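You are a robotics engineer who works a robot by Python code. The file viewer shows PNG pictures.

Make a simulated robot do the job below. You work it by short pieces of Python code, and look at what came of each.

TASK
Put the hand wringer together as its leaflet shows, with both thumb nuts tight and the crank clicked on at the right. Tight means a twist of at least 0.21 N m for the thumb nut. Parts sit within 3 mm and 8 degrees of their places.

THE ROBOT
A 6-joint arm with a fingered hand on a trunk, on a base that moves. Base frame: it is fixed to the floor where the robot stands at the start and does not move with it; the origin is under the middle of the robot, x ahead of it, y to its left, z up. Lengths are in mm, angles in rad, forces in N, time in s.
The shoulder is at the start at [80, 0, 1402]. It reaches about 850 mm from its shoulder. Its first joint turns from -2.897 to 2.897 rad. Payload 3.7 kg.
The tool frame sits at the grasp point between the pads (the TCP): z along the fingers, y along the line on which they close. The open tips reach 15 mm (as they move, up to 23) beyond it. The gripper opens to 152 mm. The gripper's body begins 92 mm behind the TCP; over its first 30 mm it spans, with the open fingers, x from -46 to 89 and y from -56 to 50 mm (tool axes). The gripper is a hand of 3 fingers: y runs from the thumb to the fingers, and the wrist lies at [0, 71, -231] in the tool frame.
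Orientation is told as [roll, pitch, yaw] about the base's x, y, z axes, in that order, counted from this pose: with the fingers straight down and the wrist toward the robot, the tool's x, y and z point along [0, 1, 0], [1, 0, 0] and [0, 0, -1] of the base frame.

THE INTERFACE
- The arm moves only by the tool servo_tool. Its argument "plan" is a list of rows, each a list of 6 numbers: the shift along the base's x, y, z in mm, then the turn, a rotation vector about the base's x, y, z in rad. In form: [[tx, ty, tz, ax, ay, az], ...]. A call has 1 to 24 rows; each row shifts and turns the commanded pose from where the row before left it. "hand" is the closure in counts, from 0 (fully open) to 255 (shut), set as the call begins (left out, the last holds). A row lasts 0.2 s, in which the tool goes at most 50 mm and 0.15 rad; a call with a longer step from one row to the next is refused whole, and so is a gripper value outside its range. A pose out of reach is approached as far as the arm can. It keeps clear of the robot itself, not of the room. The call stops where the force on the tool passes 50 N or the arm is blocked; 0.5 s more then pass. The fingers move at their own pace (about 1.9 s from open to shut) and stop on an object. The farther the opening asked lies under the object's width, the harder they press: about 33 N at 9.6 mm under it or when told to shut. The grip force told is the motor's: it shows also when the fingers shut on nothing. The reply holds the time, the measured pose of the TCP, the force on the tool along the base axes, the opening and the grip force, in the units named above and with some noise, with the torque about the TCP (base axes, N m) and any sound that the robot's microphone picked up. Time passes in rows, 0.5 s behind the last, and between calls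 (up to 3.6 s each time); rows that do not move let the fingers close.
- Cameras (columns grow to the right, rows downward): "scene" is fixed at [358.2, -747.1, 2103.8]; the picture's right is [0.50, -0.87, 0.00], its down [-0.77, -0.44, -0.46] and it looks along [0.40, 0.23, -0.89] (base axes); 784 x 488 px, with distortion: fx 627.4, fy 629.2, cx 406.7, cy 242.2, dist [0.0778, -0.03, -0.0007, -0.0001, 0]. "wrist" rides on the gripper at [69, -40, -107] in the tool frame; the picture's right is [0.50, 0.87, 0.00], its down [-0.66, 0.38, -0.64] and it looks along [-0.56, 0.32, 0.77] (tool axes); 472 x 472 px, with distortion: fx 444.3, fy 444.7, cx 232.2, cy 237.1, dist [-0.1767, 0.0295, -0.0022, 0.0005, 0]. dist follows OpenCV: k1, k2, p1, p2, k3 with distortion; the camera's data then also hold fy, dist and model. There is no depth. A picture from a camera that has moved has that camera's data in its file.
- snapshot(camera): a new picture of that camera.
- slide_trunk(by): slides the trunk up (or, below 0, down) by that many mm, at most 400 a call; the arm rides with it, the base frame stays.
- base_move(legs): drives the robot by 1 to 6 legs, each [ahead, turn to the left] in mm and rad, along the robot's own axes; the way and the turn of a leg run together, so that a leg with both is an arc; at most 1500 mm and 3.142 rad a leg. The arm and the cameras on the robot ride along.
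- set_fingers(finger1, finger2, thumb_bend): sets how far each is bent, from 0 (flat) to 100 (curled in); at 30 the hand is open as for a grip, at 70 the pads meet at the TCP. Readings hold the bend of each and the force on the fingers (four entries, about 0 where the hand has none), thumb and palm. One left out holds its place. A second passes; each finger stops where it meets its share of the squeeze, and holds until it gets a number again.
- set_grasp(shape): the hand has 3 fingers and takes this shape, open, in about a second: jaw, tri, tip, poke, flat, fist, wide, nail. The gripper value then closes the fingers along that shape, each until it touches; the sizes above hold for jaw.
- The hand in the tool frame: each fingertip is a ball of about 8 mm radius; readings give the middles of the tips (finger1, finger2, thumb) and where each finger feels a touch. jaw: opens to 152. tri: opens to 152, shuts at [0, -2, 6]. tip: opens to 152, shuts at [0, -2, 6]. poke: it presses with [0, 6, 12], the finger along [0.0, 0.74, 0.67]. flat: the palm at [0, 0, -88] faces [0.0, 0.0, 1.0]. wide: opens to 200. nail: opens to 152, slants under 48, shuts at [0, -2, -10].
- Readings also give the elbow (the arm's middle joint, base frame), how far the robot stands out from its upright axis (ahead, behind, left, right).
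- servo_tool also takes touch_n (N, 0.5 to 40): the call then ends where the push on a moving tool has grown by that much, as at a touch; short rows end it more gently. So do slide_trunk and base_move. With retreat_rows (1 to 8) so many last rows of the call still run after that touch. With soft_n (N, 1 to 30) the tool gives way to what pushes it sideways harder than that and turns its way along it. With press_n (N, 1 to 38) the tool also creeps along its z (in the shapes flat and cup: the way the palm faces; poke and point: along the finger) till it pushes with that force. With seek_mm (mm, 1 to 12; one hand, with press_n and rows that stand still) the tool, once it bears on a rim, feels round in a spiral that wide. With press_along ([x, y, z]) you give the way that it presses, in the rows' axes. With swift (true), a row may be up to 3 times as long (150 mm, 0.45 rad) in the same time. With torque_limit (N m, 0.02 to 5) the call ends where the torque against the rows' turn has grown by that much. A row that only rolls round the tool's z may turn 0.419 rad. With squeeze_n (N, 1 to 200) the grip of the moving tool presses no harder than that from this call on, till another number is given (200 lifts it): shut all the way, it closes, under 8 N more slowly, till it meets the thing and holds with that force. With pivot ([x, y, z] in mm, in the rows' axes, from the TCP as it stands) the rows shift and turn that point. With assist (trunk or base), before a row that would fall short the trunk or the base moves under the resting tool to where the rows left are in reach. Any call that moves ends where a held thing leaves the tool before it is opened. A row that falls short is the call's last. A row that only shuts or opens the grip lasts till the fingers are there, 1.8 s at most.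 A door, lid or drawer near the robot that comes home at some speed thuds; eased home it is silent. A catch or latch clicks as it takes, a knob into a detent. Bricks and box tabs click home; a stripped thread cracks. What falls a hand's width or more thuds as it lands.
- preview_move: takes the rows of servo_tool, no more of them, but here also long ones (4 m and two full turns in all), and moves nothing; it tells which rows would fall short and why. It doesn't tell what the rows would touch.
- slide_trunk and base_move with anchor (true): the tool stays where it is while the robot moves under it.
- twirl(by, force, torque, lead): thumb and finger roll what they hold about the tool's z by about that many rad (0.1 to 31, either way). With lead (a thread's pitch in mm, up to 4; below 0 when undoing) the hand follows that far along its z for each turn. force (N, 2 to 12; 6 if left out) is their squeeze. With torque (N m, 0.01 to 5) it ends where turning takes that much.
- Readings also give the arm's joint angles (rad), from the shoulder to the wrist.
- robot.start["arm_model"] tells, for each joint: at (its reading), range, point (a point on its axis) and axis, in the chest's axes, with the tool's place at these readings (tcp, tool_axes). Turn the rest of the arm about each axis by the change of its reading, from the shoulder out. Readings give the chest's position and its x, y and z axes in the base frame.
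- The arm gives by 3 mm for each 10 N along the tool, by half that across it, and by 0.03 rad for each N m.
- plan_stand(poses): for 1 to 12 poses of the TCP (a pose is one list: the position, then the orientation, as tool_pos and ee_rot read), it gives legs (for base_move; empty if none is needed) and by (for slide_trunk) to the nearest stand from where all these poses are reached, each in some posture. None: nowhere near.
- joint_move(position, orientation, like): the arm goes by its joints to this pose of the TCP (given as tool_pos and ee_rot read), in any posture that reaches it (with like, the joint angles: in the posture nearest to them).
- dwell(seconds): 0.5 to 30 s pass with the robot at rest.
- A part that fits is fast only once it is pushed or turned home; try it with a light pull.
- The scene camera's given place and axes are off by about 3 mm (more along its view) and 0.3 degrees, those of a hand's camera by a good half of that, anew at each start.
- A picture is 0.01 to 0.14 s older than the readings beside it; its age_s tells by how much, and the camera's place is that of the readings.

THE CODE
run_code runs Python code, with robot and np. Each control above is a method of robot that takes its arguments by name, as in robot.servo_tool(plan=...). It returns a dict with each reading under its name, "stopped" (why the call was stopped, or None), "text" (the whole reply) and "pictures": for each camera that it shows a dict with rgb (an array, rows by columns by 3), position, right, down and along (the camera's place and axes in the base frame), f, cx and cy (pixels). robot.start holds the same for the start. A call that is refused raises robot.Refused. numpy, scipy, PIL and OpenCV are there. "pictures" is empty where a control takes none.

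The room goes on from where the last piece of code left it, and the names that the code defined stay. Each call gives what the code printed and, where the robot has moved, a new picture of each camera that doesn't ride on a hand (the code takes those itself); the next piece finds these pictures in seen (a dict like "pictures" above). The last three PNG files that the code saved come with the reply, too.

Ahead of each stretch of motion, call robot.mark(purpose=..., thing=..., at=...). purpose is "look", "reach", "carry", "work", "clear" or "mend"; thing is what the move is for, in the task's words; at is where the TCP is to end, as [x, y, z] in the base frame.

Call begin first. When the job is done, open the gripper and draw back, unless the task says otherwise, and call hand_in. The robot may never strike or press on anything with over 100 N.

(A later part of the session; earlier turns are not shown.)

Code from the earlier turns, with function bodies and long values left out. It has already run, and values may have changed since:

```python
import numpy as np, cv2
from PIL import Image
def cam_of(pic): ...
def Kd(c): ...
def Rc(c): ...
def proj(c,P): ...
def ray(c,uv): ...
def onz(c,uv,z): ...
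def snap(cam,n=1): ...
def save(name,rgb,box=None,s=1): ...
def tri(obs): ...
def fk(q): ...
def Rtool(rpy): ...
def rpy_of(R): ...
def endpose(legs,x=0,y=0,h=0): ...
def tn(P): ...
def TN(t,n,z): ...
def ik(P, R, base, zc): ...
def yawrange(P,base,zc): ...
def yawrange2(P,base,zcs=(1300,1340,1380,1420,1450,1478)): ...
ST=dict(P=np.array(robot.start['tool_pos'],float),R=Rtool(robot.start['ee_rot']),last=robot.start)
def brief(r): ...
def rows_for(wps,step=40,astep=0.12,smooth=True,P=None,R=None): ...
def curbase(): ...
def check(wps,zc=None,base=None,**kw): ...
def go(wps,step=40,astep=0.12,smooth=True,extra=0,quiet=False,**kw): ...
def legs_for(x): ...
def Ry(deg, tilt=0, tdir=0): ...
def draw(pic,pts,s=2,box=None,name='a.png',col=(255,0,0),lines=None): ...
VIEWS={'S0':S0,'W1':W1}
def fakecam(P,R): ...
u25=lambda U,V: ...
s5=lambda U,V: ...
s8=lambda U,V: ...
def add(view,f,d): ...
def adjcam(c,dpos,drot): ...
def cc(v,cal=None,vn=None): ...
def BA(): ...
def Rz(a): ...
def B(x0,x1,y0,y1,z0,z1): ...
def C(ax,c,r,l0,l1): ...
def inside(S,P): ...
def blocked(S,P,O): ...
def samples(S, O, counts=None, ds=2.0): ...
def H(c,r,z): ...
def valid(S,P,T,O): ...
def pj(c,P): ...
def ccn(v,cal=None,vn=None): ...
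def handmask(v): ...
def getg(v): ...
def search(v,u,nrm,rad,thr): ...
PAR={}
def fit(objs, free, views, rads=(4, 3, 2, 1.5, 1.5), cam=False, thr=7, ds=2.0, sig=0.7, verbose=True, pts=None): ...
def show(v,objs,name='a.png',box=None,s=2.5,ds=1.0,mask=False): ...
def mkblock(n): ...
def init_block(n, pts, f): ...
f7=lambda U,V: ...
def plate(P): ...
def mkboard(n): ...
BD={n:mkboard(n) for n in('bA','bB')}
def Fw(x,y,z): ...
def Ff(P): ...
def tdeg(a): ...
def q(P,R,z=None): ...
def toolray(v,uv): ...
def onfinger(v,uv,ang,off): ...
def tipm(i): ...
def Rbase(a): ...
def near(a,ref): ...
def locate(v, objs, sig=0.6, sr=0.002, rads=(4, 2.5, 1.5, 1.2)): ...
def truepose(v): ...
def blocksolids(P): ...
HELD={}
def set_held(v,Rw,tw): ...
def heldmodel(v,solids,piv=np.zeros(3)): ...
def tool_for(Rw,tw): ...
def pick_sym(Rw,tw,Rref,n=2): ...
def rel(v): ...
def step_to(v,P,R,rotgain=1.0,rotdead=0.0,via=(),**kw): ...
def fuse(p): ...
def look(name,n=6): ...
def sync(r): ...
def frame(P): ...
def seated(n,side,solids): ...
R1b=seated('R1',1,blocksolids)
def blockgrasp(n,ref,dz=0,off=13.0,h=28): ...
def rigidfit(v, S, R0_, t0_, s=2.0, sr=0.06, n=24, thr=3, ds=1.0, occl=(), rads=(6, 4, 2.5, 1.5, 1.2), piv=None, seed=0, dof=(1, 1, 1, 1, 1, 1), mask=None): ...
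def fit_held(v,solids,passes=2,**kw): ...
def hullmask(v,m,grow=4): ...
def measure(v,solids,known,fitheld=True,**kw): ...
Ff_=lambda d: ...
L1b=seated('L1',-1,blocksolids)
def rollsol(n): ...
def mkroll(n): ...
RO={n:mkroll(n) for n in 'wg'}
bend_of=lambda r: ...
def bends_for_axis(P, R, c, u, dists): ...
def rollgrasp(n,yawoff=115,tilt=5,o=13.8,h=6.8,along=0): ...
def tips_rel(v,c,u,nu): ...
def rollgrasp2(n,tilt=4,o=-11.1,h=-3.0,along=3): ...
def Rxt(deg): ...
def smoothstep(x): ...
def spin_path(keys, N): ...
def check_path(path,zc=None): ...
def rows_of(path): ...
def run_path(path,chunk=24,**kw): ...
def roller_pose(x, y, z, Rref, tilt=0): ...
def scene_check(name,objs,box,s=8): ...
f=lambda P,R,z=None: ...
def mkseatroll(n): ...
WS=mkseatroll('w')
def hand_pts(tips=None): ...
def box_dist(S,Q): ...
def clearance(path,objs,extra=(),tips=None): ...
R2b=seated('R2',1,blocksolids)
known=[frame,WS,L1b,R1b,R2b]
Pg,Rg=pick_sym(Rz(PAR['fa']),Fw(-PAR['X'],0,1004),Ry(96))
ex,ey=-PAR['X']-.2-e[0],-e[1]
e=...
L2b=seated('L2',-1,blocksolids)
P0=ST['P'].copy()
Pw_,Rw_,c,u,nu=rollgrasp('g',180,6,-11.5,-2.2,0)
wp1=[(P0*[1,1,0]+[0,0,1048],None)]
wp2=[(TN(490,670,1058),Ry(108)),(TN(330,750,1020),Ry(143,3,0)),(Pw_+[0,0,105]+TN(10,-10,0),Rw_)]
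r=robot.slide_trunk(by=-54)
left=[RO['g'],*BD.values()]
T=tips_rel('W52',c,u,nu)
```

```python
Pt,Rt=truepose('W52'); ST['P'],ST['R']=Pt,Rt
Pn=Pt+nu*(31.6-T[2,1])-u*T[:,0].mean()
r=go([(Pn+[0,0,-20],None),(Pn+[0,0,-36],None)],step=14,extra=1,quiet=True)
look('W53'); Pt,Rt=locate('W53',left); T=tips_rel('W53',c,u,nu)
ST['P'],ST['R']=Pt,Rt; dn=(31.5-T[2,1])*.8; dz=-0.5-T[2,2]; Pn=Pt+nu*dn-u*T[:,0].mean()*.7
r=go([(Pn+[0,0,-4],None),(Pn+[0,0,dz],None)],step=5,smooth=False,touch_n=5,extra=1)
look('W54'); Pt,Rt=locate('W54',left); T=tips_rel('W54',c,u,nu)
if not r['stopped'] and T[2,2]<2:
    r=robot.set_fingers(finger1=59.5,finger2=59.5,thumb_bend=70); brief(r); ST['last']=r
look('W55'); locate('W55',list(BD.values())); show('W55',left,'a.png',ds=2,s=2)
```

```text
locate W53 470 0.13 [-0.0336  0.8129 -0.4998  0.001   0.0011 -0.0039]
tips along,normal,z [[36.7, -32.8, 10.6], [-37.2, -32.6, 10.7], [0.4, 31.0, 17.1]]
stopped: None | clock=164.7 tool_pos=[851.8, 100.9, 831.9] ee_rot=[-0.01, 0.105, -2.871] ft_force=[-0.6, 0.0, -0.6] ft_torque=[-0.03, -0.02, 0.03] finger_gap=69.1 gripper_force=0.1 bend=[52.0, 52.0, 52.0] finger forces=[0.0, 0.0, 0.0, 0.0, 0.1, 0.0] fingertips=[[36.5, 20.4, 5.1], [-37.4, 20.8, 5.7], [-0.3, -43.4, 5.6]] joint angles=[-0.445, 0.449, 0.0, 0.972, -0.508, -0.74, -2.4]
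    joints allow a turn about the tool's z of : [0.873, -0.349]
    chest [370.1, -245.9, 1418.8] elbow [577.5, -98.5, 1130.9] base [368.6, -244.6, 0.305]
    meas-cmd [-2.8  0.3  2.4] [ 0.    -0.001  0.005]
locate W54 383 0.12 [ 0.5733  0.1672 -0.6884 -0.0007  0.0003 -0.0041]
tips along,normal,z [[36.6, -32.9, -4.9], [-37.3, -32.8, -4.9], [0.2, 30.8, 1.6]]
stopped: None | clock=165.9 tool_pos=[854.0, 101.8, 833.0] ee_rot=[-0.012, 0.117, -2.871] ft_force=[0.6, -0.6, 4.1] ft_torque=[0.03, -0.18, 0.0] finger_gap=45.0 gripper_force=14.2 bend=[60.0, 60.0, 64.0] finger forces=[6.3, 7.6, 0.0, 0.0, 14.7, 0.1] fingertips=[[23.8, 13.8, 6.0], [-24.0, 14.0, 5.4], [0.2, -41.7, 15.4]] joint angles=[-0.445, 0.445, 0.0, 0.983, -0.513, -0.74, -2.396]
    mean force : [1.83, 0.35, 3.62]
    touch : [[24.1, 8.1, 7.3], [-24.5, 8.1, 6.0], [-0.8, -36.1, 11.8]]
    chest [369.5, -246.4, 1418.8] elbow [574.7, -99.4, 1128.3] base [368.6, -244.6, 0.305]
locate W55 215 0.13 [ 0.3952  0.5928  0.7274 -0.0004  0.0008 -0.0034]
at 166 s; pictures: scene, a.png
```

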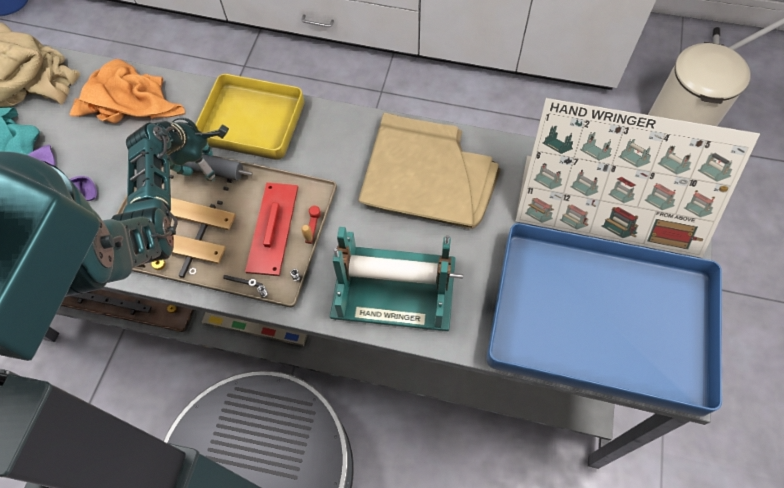

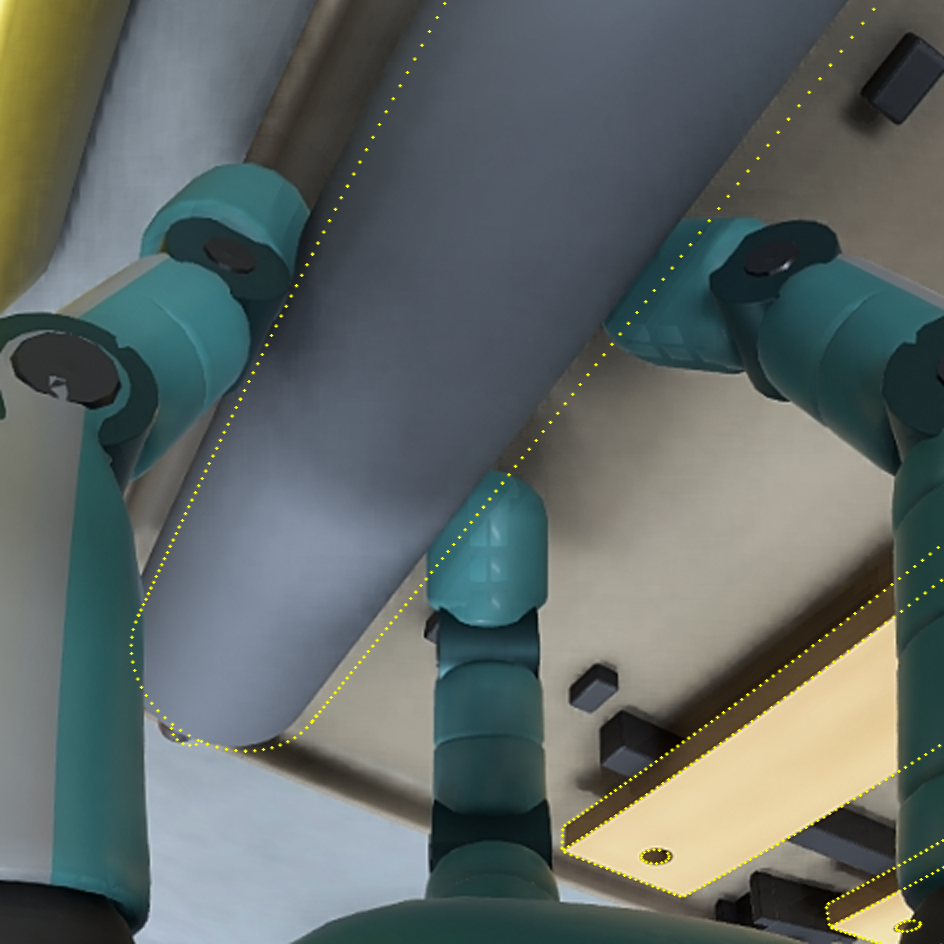

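```python
_,Rw,tw=RO['g'](PAR); set_held('W55',Rw,tw+nu*2.5)
robot.mark(purpose='carry',thing='grey roller',at=list(Fw(0,12,953).round()))
sync(ST['last']); P0=ST['P'].copy()
r=go([(P0+[0,0,26],None)],step=8,extra=1)
if not r['stopped'] and r['ft_force'][2]<-2.5:
    r=robot.slide_trunk(by=55); brief(r); sync(r)
look('W56'); locate('W56',list(BD.values())); m=fit_held('W56',rollsol('g'),s=2.5,sr=.03,n=16,ds=2); show('W56',[m],'a.png',ds=2,s=2)
b,zc=curbase(); t0_,n0_,z0_=tn(ST['P'])
for tl in(10,15,20,25,30):
    R=Ry(5.8)@Rxt(-tl); print(tl,[f(Fw(0,0,z)-R@HELD['t'],R) for z in(1045,1000,945)],f(Fw(0,90,1045)-R@HELD['t'],R))
```

```text
stopped: None | clock=167.4 tool_pos=[853.7, 99.5, 855.7] ee_rot=[-0.008, 0.103, -2.871] ft_force=[0.4, -0.3, -5.2] ft_torque=[-0.01, 0.04, -0.01] finger_gap=44.5 gripper_force=14.0 bend=[61.0, 61.0, 64.0] finger forces=[6.3, 7.9, 0.0, 0.0, 14.4, 0.0] fingertips=[[22.8, 12.8, 5.3], [-22.6, 12.6, 4.9], [0.2, -41.7, 15.4]] joint angles=[-0.443, 0.426, 0.0, 1.105, -0.454, -0.84, -2.473]
    touch : [[22.9, 6.3, 5.7], [-23.0, 7.1, 6.1], [0.5, -36.1, 13.2]]
    joints allow a turn about the tool's z of : [1.222, -0.349]
    chest [370.3, -245.8, 1420.2] elbow [572.9, -104.3, 1125.2] base [368.6, -244.6, 0.305]
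    meas-cmd [-1.3 -1.7 -3.3] [-0.008  0.012 -0.   ]
stopped: None | clock=168.7 tool_pos=[853.0, 101.8, 909.8] ee_rot=[-0.008, 0.103, -2.871] ft_force=[1.3, 0.4, -4.6] ft_torque=[-0.02, 0.08, 0.05] finger_gap=44.5 gripper_force=14.3 bend=[61.0, 61.0, 64.0] finger forces=[6.3, 7.8, 0.1, 0.1, 14.3, 0.0] fingertips=[[22.8, 12.8, 5.3], [-22.6, 12.6, 4.9], [0.2, -41.7, 15.4]] joint angles=[-0.443, 0.428, 0.0, 1.1, -0.454, -0.838, -2.473]
    touch : [[23.5, 7.3, 5.8], [-23.5, 7.4, 5.9], [-0.4, -36.6, 11.9]]
    chest [371.4, -245.4, 1474.7] elbow [573.0, -103.0, 1178.3] base [368.6, -244.6, 0.305]
locate W56 239 0.1 [ 0.853   0.2857  0.6065 -0.0002  0.0002 -0.0028]
rigidfit W56 pts 107 scores [99, 99, 99, 99, 99, 99] dx [ 0.55  1.3  -0.67] [0. 0. 0.]
rigidfit W56 pts 103 scores [96, 70, 15, 6] dx [-0.04  0.1  -0.04] [-0. -0.  0.]
held t [ -0.9  -13.37   8.18] axes [[1.0, -0.007, -0.01], [-0.005, -0.993, 0.115], [-0.011, -0.115, -0.993]]
10 ['-0.30/499/q7 -1.20', '-0.18/517/q7 -1.11', '-0.00/543/q7 -1.01'] -0.19/557/q7 -0.94
15 ['-0.29/485/q7 -1.19', '-0.16/503/q7 -1.11', '0.02/530/q7 -1.03'] -0.19/541/q7 -0.96
20 ['-0.27/473/q7 -1.18', '-0.14/491/q7 -1.12', '0.05/518/q7 -1.05'] -0.18/526/q7 -0.96
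25 ['-0.25/462/q7 -1.17', '-0.11/481/q7 -1.12', '0.08/509/q7 -1.07'] -0.16/513/q7 -0.96
30 ['-0.22/452/q7 -1.16', '-0.07/472/q7 -1.12', '0.12/501/q7 -1.09'] -0.13/500/q7 -0.96
at 169 s; pictures: scene, a.png
```

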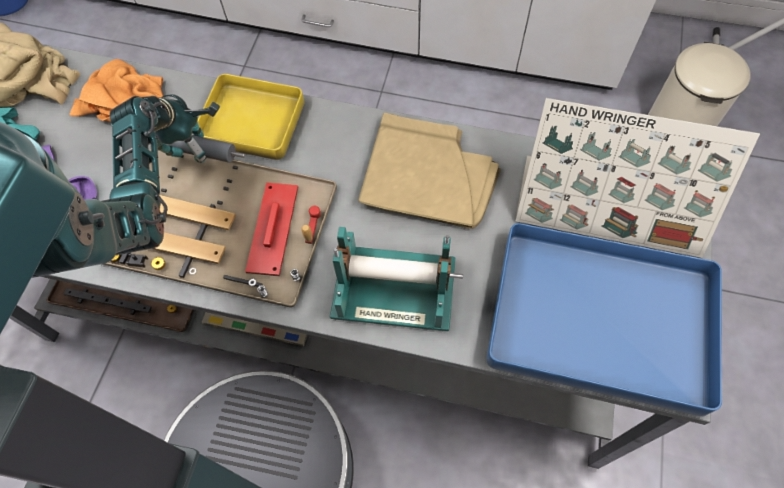

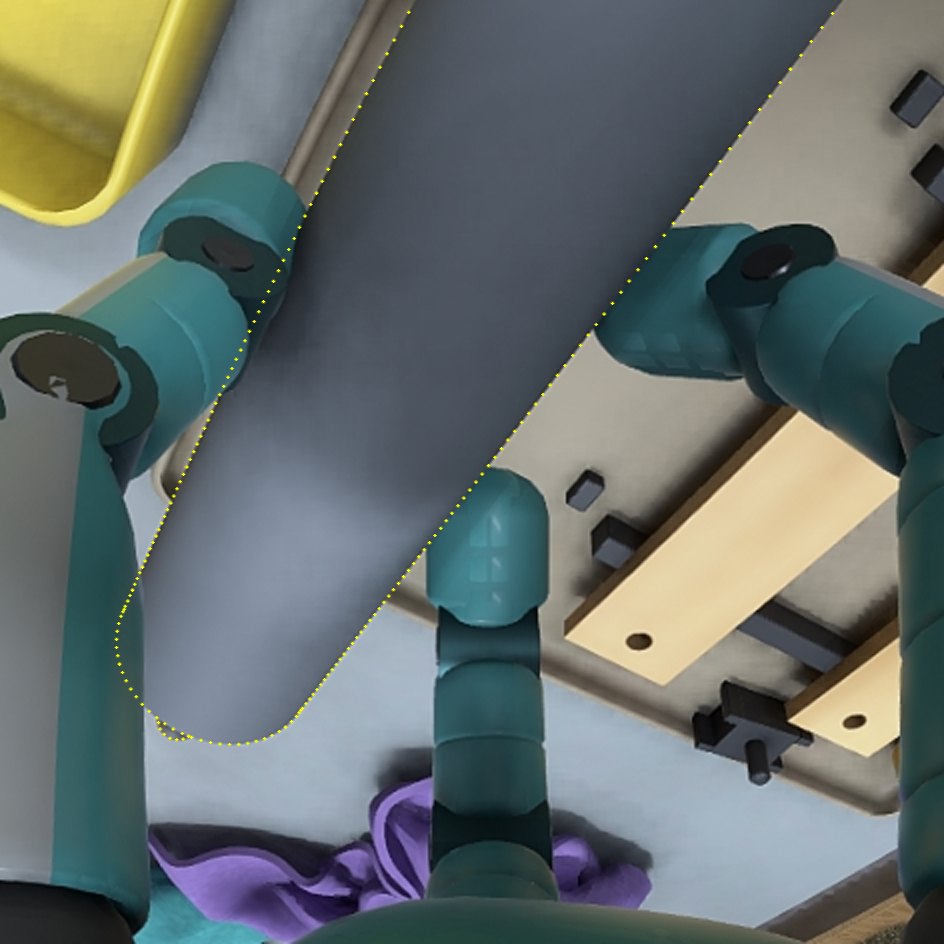

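```python
Pg,Rg=roller_pose(0,0,1044,Ry(-174.2))
keys=[(0,t0_,n0_,z0_,178,-6),(1,185,780,915,130,4),(2,210,735,912,77,22),(3,235,715,910,22,32),(4,265,715,915,-33,29),(5,320,720,945,-88,13),(6,410,750,1005,-138,2),(7,540,770,1048,-168,0),(8,655,730,1052,-174,0),(8.7,*tn(Pg),-174.2,0)]
path=spin_path(keys,63); path[-1]=(Pg,Rg); check_path(path); print(robot.preview_move(plan=rows_of(path[2::3]))['text'])
ext=[(HELD['t']+s*HELD['R'][:,0],22 if abs(s)<80 else 6) for s in(-120,-105,-70,-35,0,35,70,105,120)]
clearance(path[30:],[frame,WS],ext)
r=run_path(path,21); brief(r)
known=[frame,WS,L1b,R1b,L2b,R2b]
m,e=measure('W57',rollsol('g'),known,ds=2,s=1.5,sr=.02,n=16)
```

```text
['0.66/549/-2.3', '0.78/546/-2.2', '0.88/545/-2.1', '0.80/544/-2.0', '0.72/544/-1.9', '0.64/543/-1.9', '0.56/542/-1.8', '0.48/541/-1.7', '0.41/538/-1.6', '0.35/535/-1.5', '0.30/529/-1.5', '0.25/523/-1.4', '0.21/515/-1.3', '0.17/507/-1.2', '0.15/499/-1.0', '0.13/491/-0.9', '0.12/482/-0.8', '0.12/473/-0.7', '0.12/465/-0.5', '0.13/459/-0.4', '0.13/455/-0.2', '0.13/453/-0.1', '0.13/452/0.1', '0.13/453/0.2', '0.13/454/0.4', '0.13/455/0.5', '0.13/458/0.7', '0.13/460/0.8', '0.14/463/0.9', '0.14/465/1.1', '0.14/467/1.2', '0.14/469/1.3', '0.14/469/1.4', '0.15/468/1.5', '0.16/466/1.6', '0.18/462/1.7', '0.20/458/1.8', '0.22/454/1.8', '0.25/449/1.9', '0.28/444/2.0', '0.30/439/2.1', '0.33/434/2.2', '0.35/431/2.2', '0.37/429/2.3', '0.38/428/2.4', '0.39/428/2.4', '0.40/429/2.4', '0.41/431/2.5', '0.42/435/2.5', '0.42/441/2.5', '0.43/447/2.5', '0.43/453/2.5', '0.44/459/2.5', '0.44/464/2.5', '0.44/469/2.4', '0.43/473/2.4', '0.42/476/2.4', '0.41/476/2.4', '0.39/473/2.3', '0.37/468/2.3', '0.33/461/2.3', '0.30/453/2.3', '0.25/444/2.3'] max step 23.1 0.142
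every row is in reach
fingertips at the last pose, as now bent (base frame): [[809.0, -484.0, 1048.0], [790.0, -442.0, 1049.0], [849.0, -442.0, 1039.0]]
clear 198(17) 206(17) 214(17) 220(19) 219(11) 214(11) 209(11) 203(11) 188(7) 173(7) 159(7) 146(7) 134(7) 124(7) 114(6) 104(6) 97(6) 92(6) 88(5) 86(5) 85(5) 80(9) 76(9) 71(9) 70(9) 63(19) 56(19) 50(19) 42(19) 34(23) 20(24) 15(24) 22(19)
  row 21 err [-0.3 -2.   1.6] F [-0.4, 1.1, -4.6] fingers [5.4, 7.1, 0.0, 0.0, 15.4, 0.1] [[22.4, 7.3, 6.8], [-21.2, 7.0, 5.2], [0.3, -37.4, 11.6]]
  row 42 err [ 2.1 -3.4  2.3] F [0.7, 0.7, -3.9] fingers [6.3, 8.3, 0.1, 0.0, 15.4, 0.1] [[21.5, 6.9, 5.9], [-22.2, 7.7, 6.1], [0.5, -36.6, 12.3]]
  row 63 err [ 2.  -2.8 -0.3] F [-0.5, -0.4, -5.3] fingers [6.6, 8.3, 0.0, 0.0, 15.5, 0.0] [[20.2, 5.6, 5.4], [-20.3, 6.8, 6.5], [-0.4, -36.8, 12.9]]
stopped: None | clock=182.7 tool_pos=[813.3, -459.4, 1051.9] ee_rot=[-0.004, 0.002, -2.742] ft_force=[-0.5, -0.4, -5.3] ft_torque=[-0.02, 0.07, -0.02] finger_gap=44.0 gripper_force=15.3 bend=[62.0, 62.0, 64.0] finger forces=[6.6, 8.3, 0.0, 0.0, 15.5, 0.0] fingertips=[[21.5, 12.3, 4.1], [-21.3, 12.1, 4.2], [-0.2, -42.0, 14.2]] joint angles=[1.033, 0.386, 0.0, 1.751, 0.634, -1.751, 2.262]
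    touch : [[20.2, 5.6, 5.4], [-20.3, 6.8, 6.5], [-0.4, -36.8, 12.9]]
    joints allow a turn about the tool's z of : [0.698, -0.524]
    chest [370.3, -246.6, 1475.1] elbow [567.8, -328.6, 1172.9] base [368.6, -244.6, 0.305]
locate W57 167 0.19 [ 0.0415  0.6623 -0.1889 -0.0003  0.003   0.0011]
rigidfit W57 pts 118 scores [108, 108, 108, 108, 108, 108] dx [ 0.78  0.02 -0.12] [ 0.5  0.2 -0. ]
rigidfit W57 pts 112 scores [105, 65, 31, 18] dx [ 0.01 -0.02  0.  ] [0. 0. 0.]
held t [ -0.65 -14.1    8.65] axes [[1.0, -0.007, -0.0], [-0.007, -0.993, 0.114], [-0.001, -0.114, -0.993]]
part in frame [   3.32    0.95 1043.01] rot deg [-6.63  0.35  0.08]
at 183 s; pictures: scene
```

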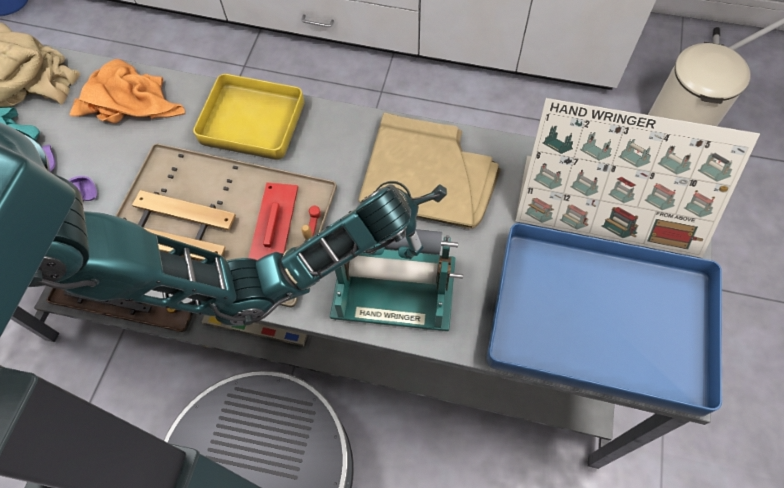

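```python
Pt,Rt=truepose('W57'); Pg,Rg=roller_pose(1.0,0.3,979,Rt)
r=step_to('W57',Pg,Rg,rotdead=.012,via=[(Pg+[0,0,50],Rg if False else None)],step=12,extra=1,touch_n=5)
m,e=measure('W58',rollsol('g'),known,ds=2,s=1.2,sr=.015); scene_check('S5',[frame,m],(325,220,485,335));
```

```text
stopped: None | clock=185.9 tool_pos=[810.6, -455.9, 989.5] ee_rot=[-0.004, 0.0, -2.742] ft_force=[1.0, 0.0, -5.0] ft_torque=[-0.04, 0.06, -0.02] finger_gap=44.0 gripper_force=15.2 bend=[62.0, 62.0, 64.0] finger forces=[6.5, 8.3, 0.1, 0.0, 15.6, 0.0] fingertips=[[21.5, 12.3, 4.1], [-21.3, 12.1, 4.2], [-0.2, -42.0, 14.2]] joint angles=[1.028, 0.319, 0.0, 1.606, 0.62, -1.578, 2.14]
    touch : [[20.2, 6.7, 4.9], [-20.8, 6.4, 6.3], [0.5, -36.6, 12.5]]
    joints allow a turn about the tool's z of : [0.698, -0.698]
    chest [370.1, -246.6, 1475.1] elbow [552.3, -312.5, 1160.4] base [368.6, -244.6, 0.305]
    meas-cmd [-1.6  2.1  1.8] [-0.001 -0.002 -0.001]
locate W58 252 0.21 [ 1.0002  0.7707  0.0037 -0.0009  0.0015  0.0002]
rigidfit W58 pts 106 scores [96, 96, 96, 96, 96, 75] dx [ 0.14 -0.2   0.1 ] [ 0.1  0.  -0. ]
rigidfit W58 pts 106 scores [96, 64, 47, 30] dx [ 0.02 -0.05  0.01] [ 0.  0. -0.]
held t [ -0.37 -14.15   8.58] axes [[1.0, -0.006, 0.001], [-0.006, -0.993, 0.114], [0.001, -0.114, -0.993]]
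part in frame [ -0.09   0.98 980.69] rot deg [-6.66  0.32  0.02]
at 186 s; pictures: scene, b.png
```

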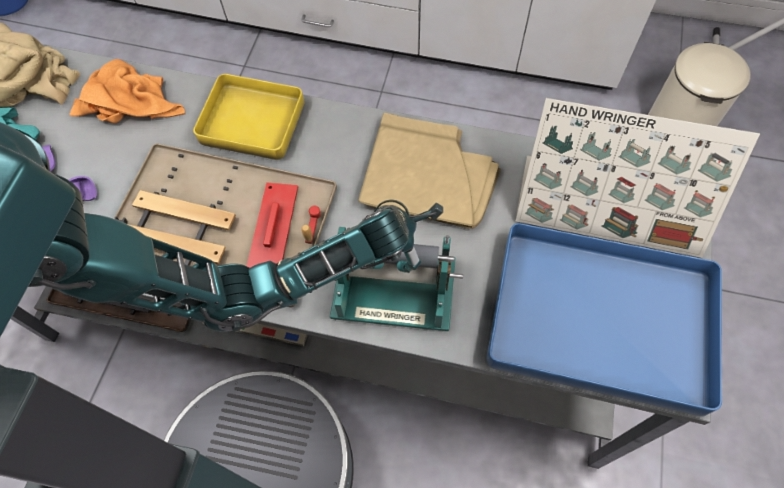

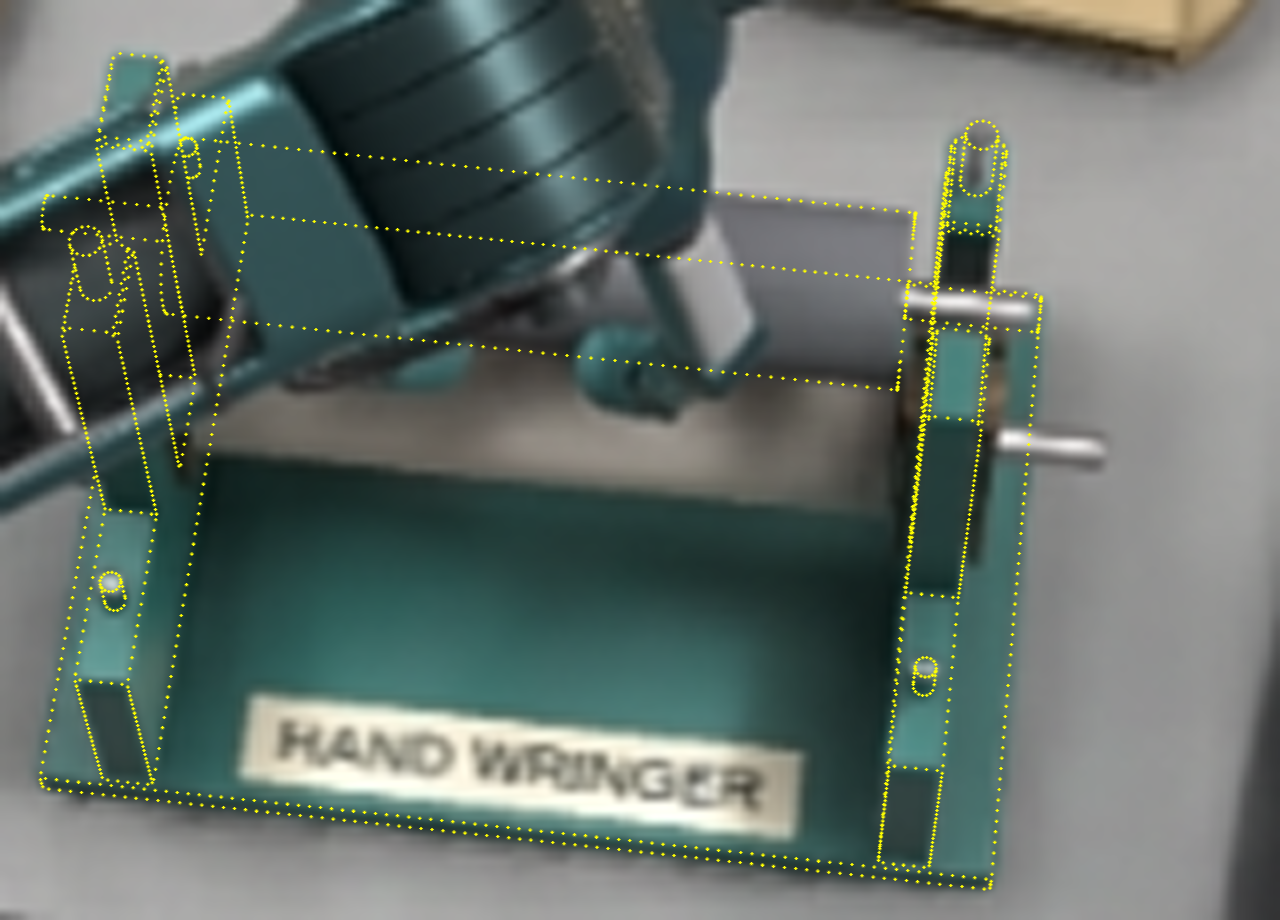

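```python
d=Ff_([0.7,-0.5,0])
r=robot.servo_tool(plan=[[d[0],d[1],-2,0,0,0]]+[[0,0,-2.5,0,0,0]]*4+[[0,0,-4,0,0,0]]*5+[[0,0,-1.5,0,0,0]]*5,touch_n=3.2); brief(r); sync(r)
m,e=measure('W59',rollsol('g'),known,ds=2,s=1.5,sr=.03,n=16); scene_check('S5',[frame,m],(325,220,485,335));
```

```text
stopped: stopped in row 14: the force on the tool changed by as much as was asked; the commanded pose now lies on the row's line, as far along as the tool got | clock=189.3 tool_pos=[811.8, -457.6, 955.0] ee_rot=[-0.004, 0.0, -2.742] ft_force=[0.1, 0.5, -4.4] ft_torque=[-0.05, 0.04, 0.03] finger_gap=43.9 gripper_force=15.6 bend=[62.0, 62.0, 64.0] finger forces=[6.8, 8.5, 0.1, 0.0, 15.7, 0.0] fingertips=[[21.5, 12.3, 4.1], [-21.3, 12.1, 4.2], [-0.2, -42.0, 14.2]] joint angles=[1.031, 0.304, 0.0, 1.499, 0.623, -1.478, 2.066]
    touch : [[20.1, 6.1, 5.6], [-20.9, 6.8, 7.0], [0.5, -37.4, 13.3]]
    joints allow a turn about the tool's z of : [0.873, -1.047]
    stopped in row 14 : the force on the tool changed by as much as was asked; the commanded pose now lies on the row's line, as far along as the tool got
    chest [370.2, -246.6, 1475.1] elbow [547.4, -313.2, 1159.7] base [368.6, -244.6, 0.305]
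locate W59 280 0.11 [ 0.0207  0.7094 -0.4033  0.0002  0.001  -0.0015]
rigidfit W59 pts 109 scores [99, 99, 84, 84, 84, 83] dx [ 0.01  0.15 -0.04] [-0.2 -0.1  0. ]
rigidfit W59 pts 109 scores [99, 52, 37, 34] dx [-0.    0.01 -0.  ] [-0. -0. -0.]
held t [ -0.48 -14.23   8.48] axes [[1.0, -0.006, -0.003], [-0.006, -0.993, 0.114], [-0.004, -0.114, -0.993]]
part in frame [  0.36   0.37 945.73] rot deg [-6.59  0.16 -0.02]
at 189 s; pictures: scene, b.png
```

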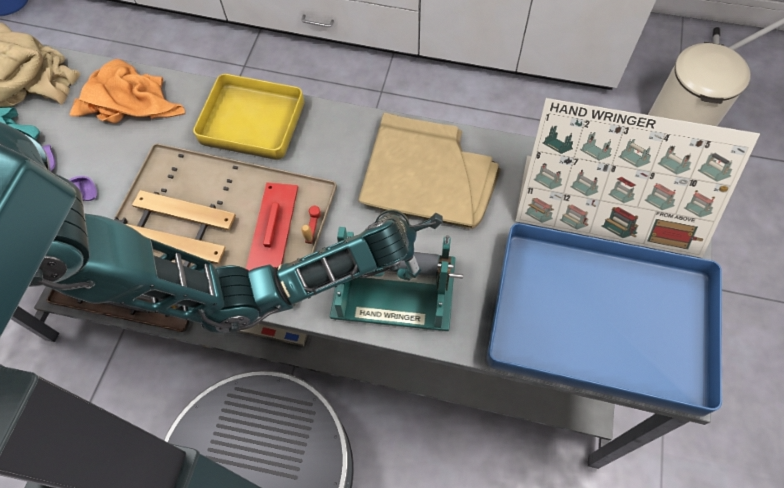

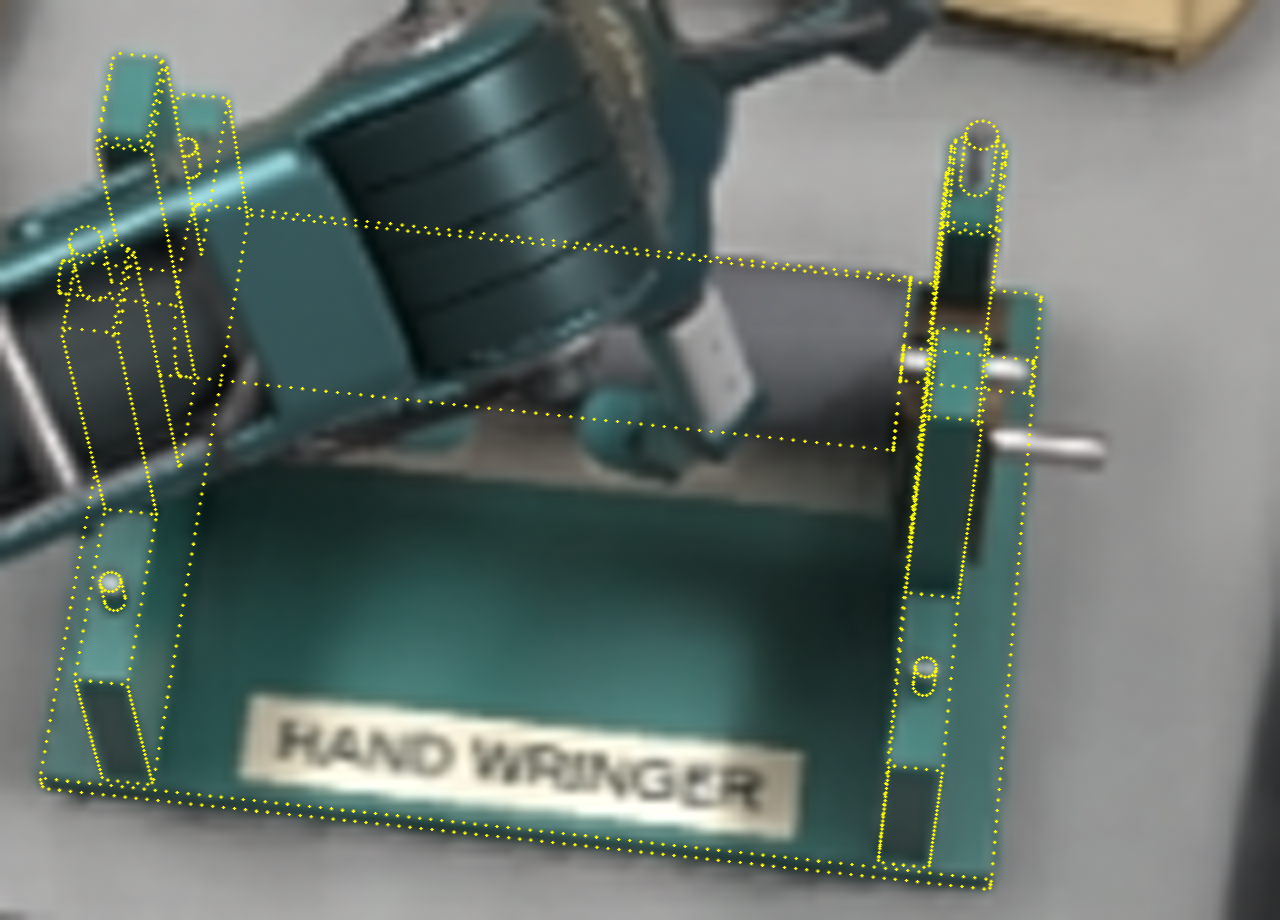

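```python
HELD.clear(); P0=ST['P'].copy()
robot.mark(purpose='clear',thing='grey roller',at=list((P0+[0,0,60]).round()))
r=robot.servo_tool(plan=[[0]*6],hand=130); brief(r); ST['last']=r
PAR.update(gsa=0,gsx=0,gsy=0.3,gsz=945.5); GS=mkseatroll('g')
def bright(im,g=.55): return (255*(im/255.)**g).astype(np.uint8)
def crops(name,items,s=8,g=.55):
    ims=[cv2.resize(bright(VIEWS[v]['rgb'][y:y+h,x:x+w],g),None,fx=s,fy=s,interpolation=cv2.INTER_CUBIC) for v,x,y,w,h in items]
    Hh=max(i.shape[0] for i in ims); Image.fromarray(np.hstack([np.pad(i,((0,Hh-i.shape[0]),(0,0),(0,0))) for i in ims])).save(name)
crops('a.png',[('W56',335,330,85,75),('W33',270,360,85,80)])
crops('b.png',[('S0',100,210,75,65),('W46',345,210,100,130)],8)
```

```text
stopped: None | clock=191.0 tool_pos=[811.9, -457.7, 954.9] ee_rot=[-0.004, 0.002, -2.742] ft_force=[-0.2, 0.3, 0.1] ft_torque=[0.01, 0.03, 0.01] finger_gap=82.4 gripper_force=0.0 bend=[47.0, 47.0, 50.0] finger forces=[0.0, 0.0, 0.0, 0.1, 0.0, 0.0] fingertips=[[45.1, 26.5, 6.3], [-46.0, 26.4, 5.8], [0.4, -46.5, 5.9]] joint angles=[1.031, 0.304, 0.0, 1.496, 0.625, -1.475, 2.065]
    mean force : [-0.33, -0.15, -0.48]
    joints allow a turn about the tool's z of : [0.873, -1.047]
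    chest [369.4, -247.6, 1474.0] elbow [547.4, -313.2, 1159.7] base [368.6, -244.6, 0.305]
at 191 s; pictures: scene, a.png, b.png
```

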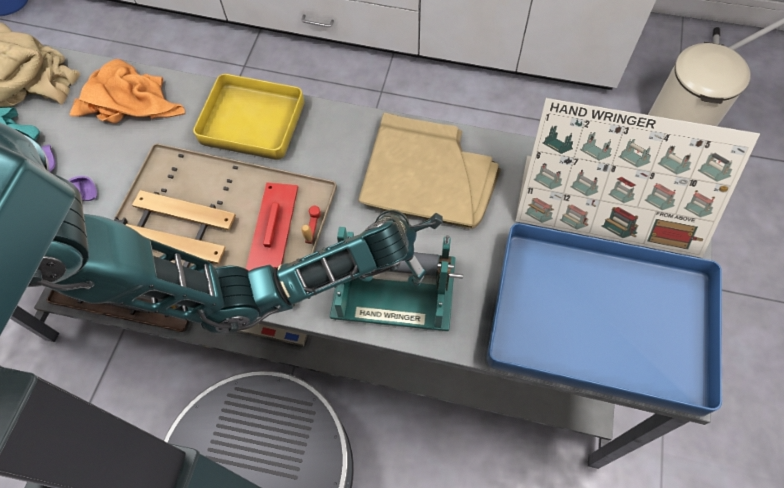

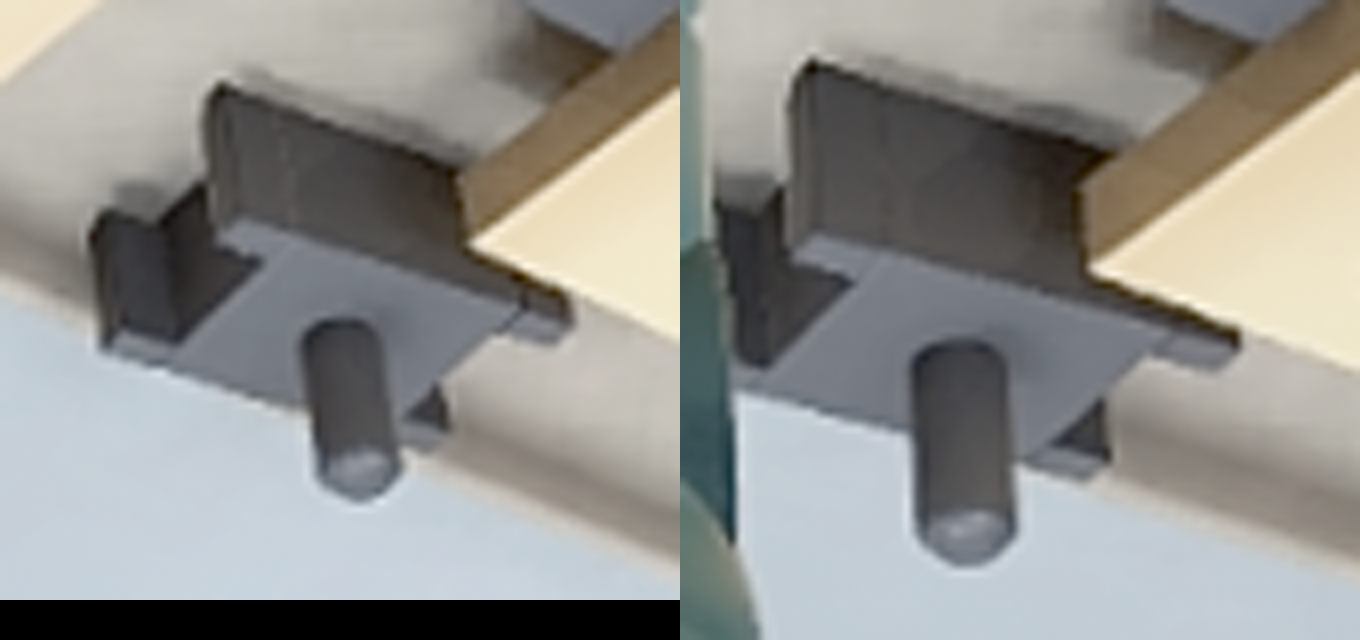

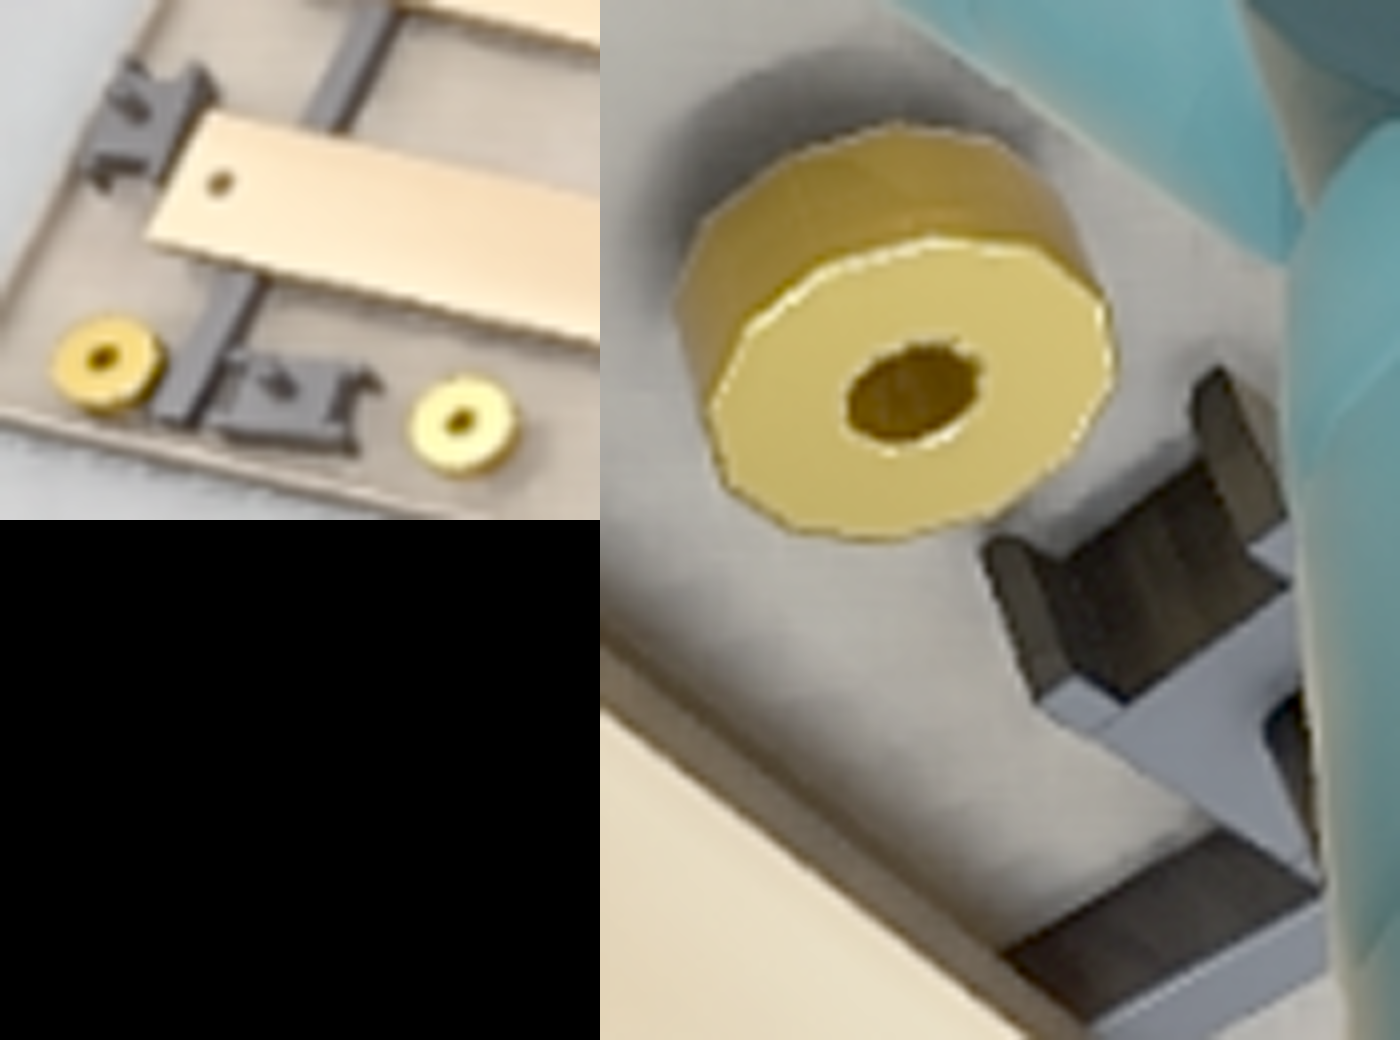

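```python
def capsolids(P):
    w,c,f,g,h=P['cw'],P['cc'],P['cf'],P['cg'],P['ch']
    return [B(-w,w,-c,c,0,h)]+[B(s*g,s*w,q*c,q*f,0,h) for s in(-1,1) for q in(-1,1)]+[C(2,(0,0),P['cpr'],h,P['cph'])]
def mkcap(n):
    def m(P): return capsolids(P),Rz(P[n+'a']),np.array([P[n+'x'],P[n+'y'],P['zt']])
    return m
fa=lambda U,V:(335+(U+.5)/8-.5,330+(V+.5)/8-.5); fb=lambda U,V:(270+(U-680+.5)/8-.5,360+(V+.5)/8-.5); fs=lambda U,V:(100+(U+.5)/8-.5,210+(V+.5)/8-.5); f46=lambda U,V:(345+(U-600+.5)/8-.5,210+(V+.5)/8-.5)
print('pinA',tri([(cc('W56'),fa(360,470)),(cc('W33'),fb(965,530)),(cc('S0'),fs(118,93)),(cc('W46'),(803/2-.25,818/2-.25))]))
print('cornerA',tri([(cc('W56'),fa(232,220)),(cc('W33'),fb(815,235))]),tri([(cc('W56'),fa(222,85)),(cc('W33'),fb(812,62))]))
print('nutB',tri([(cc('W46'),f46(914,396)),(cc('S0'),fs(460,422)),(cc('W4'),u25(1125,678))]))
print('nutA',tri([(cc('W29'),u25(1045,971)),(cc('S0'),fs(103,357)),(cc('W33'),u25(1037,1048))]))
Q=onz(cc('W56'),[fa(228,222),fa(573,318),fa(447,442),fa(100,345)],819); print(np.linalg.norm(np.roll(Q,-1,0)-Q,axis=1).round(1))
d=(Q[1]-Q[0])+(Q[2]-Q[3]); PAR.update(cAx=Q.mean(0)[0],cAy=Q.mean(0)[1],cAa=np.arctan2(d[1],d[0])-np.pi/2)
Q=onz(cc('S0'),[fs(225,352),fs(375,372),fs(352,440),fs(205,415)],819); print(np.linalg.norm(np.roll(Q,-1,0)-Q,axis=1).round(1))
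d=(Q[1]-Q[0])+(Q[2]-Q[3]); PAR.update(cBx=Q.mean(0)[0],cBy=Q.mean(0)[1],cBa=np.arctan2(d[1],d[0])-np.pi/2)
PAR.update(cw=11.5,cc=12.8,cf=20,cg=8,ch=12,cpr=3.5,cph=26)
CP={n:mkcap(n) for n in('cA','cB')}
vs=['S0','W29','W30','W33','W46','W52','W56','W4']
FC={**{n+k:s for n in('cA','cB') for k,s in(('x',3),('y',3),('a',.08))},**dict(cw=1,cc=1,cf=1.5,cg=1,ch=2,cpr=1,cph=3)}
fit([(m,None) for m in(*CP.values(),BD['bB'])],FC,vs,rads=(5,3,2,1.5,1.2),ds=1,thr=4)
for n in('cA','cB'): print(n,tn([PAR[n+'x'],PAR[n+'y'],0]),tdeg(PAR[n+'a']))
a=show('W56',list(CP.values()),None,box=(335,330,420,405),s=8); b_=show('W46',list(CP.values()),None,box=(365,245,450,320),s=8); Image.fromarray(np.hstack([a,b_])).save('a.png')
show('S0',list(CP.values()),'b.png',box=(95,210,175,275),s=10,ds=2);
```

```text
pinA (array([642.59885979, 173.90067677, 836.92292109]), [[0.3, -0.7], [0.4, -0.9], [-0.1, -0.4], [1.2, 0.3]])
cornerA (array([660.72964753, 173.80187233, 819.79003411]), [[0.2, 0.2], [-0.2, -0.3]]) (array([662.98735113, 171.64500368, 806.1539768 ]), [[-0.0, -0.0], [0.0, 0.0]])
nutB (array([611.37798016,  32.68009282, 822.76373292]), [[-0.0, -0.1], [-0.0, -0.0], [0.0, 0.0]])
nutA (array([578.73645508, 129.88215826, 823.51892963]), [[-0.1, -0.0], [-0.0, -0.0], [0.2, -0.1]])
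[38.2 22.4 39.9 21.7]
[42.7 21.  42.1 19.5]
n 4890 median|r| 0.16 cAx=642.1(0.1) cAy=174.4(0.0) cAa=-4.3153(0.0025) cBx=595.0(0.1) cBy=80.5(0.2) cBa=-2.7490(0.0092) cw=11.6(0.0) cc=12.9(0.1) cf=19.1(0.1) cg=7.7(0.1) ch=15.8(0.0) cpr=3.8(0.0) cph=30.8(0.1)
cA [ 27. 665.   0.] 95.24921122029679
cB [102. 592.   0.] -175.00386339849823
at 191 s; pictures: a.png, b.png
```

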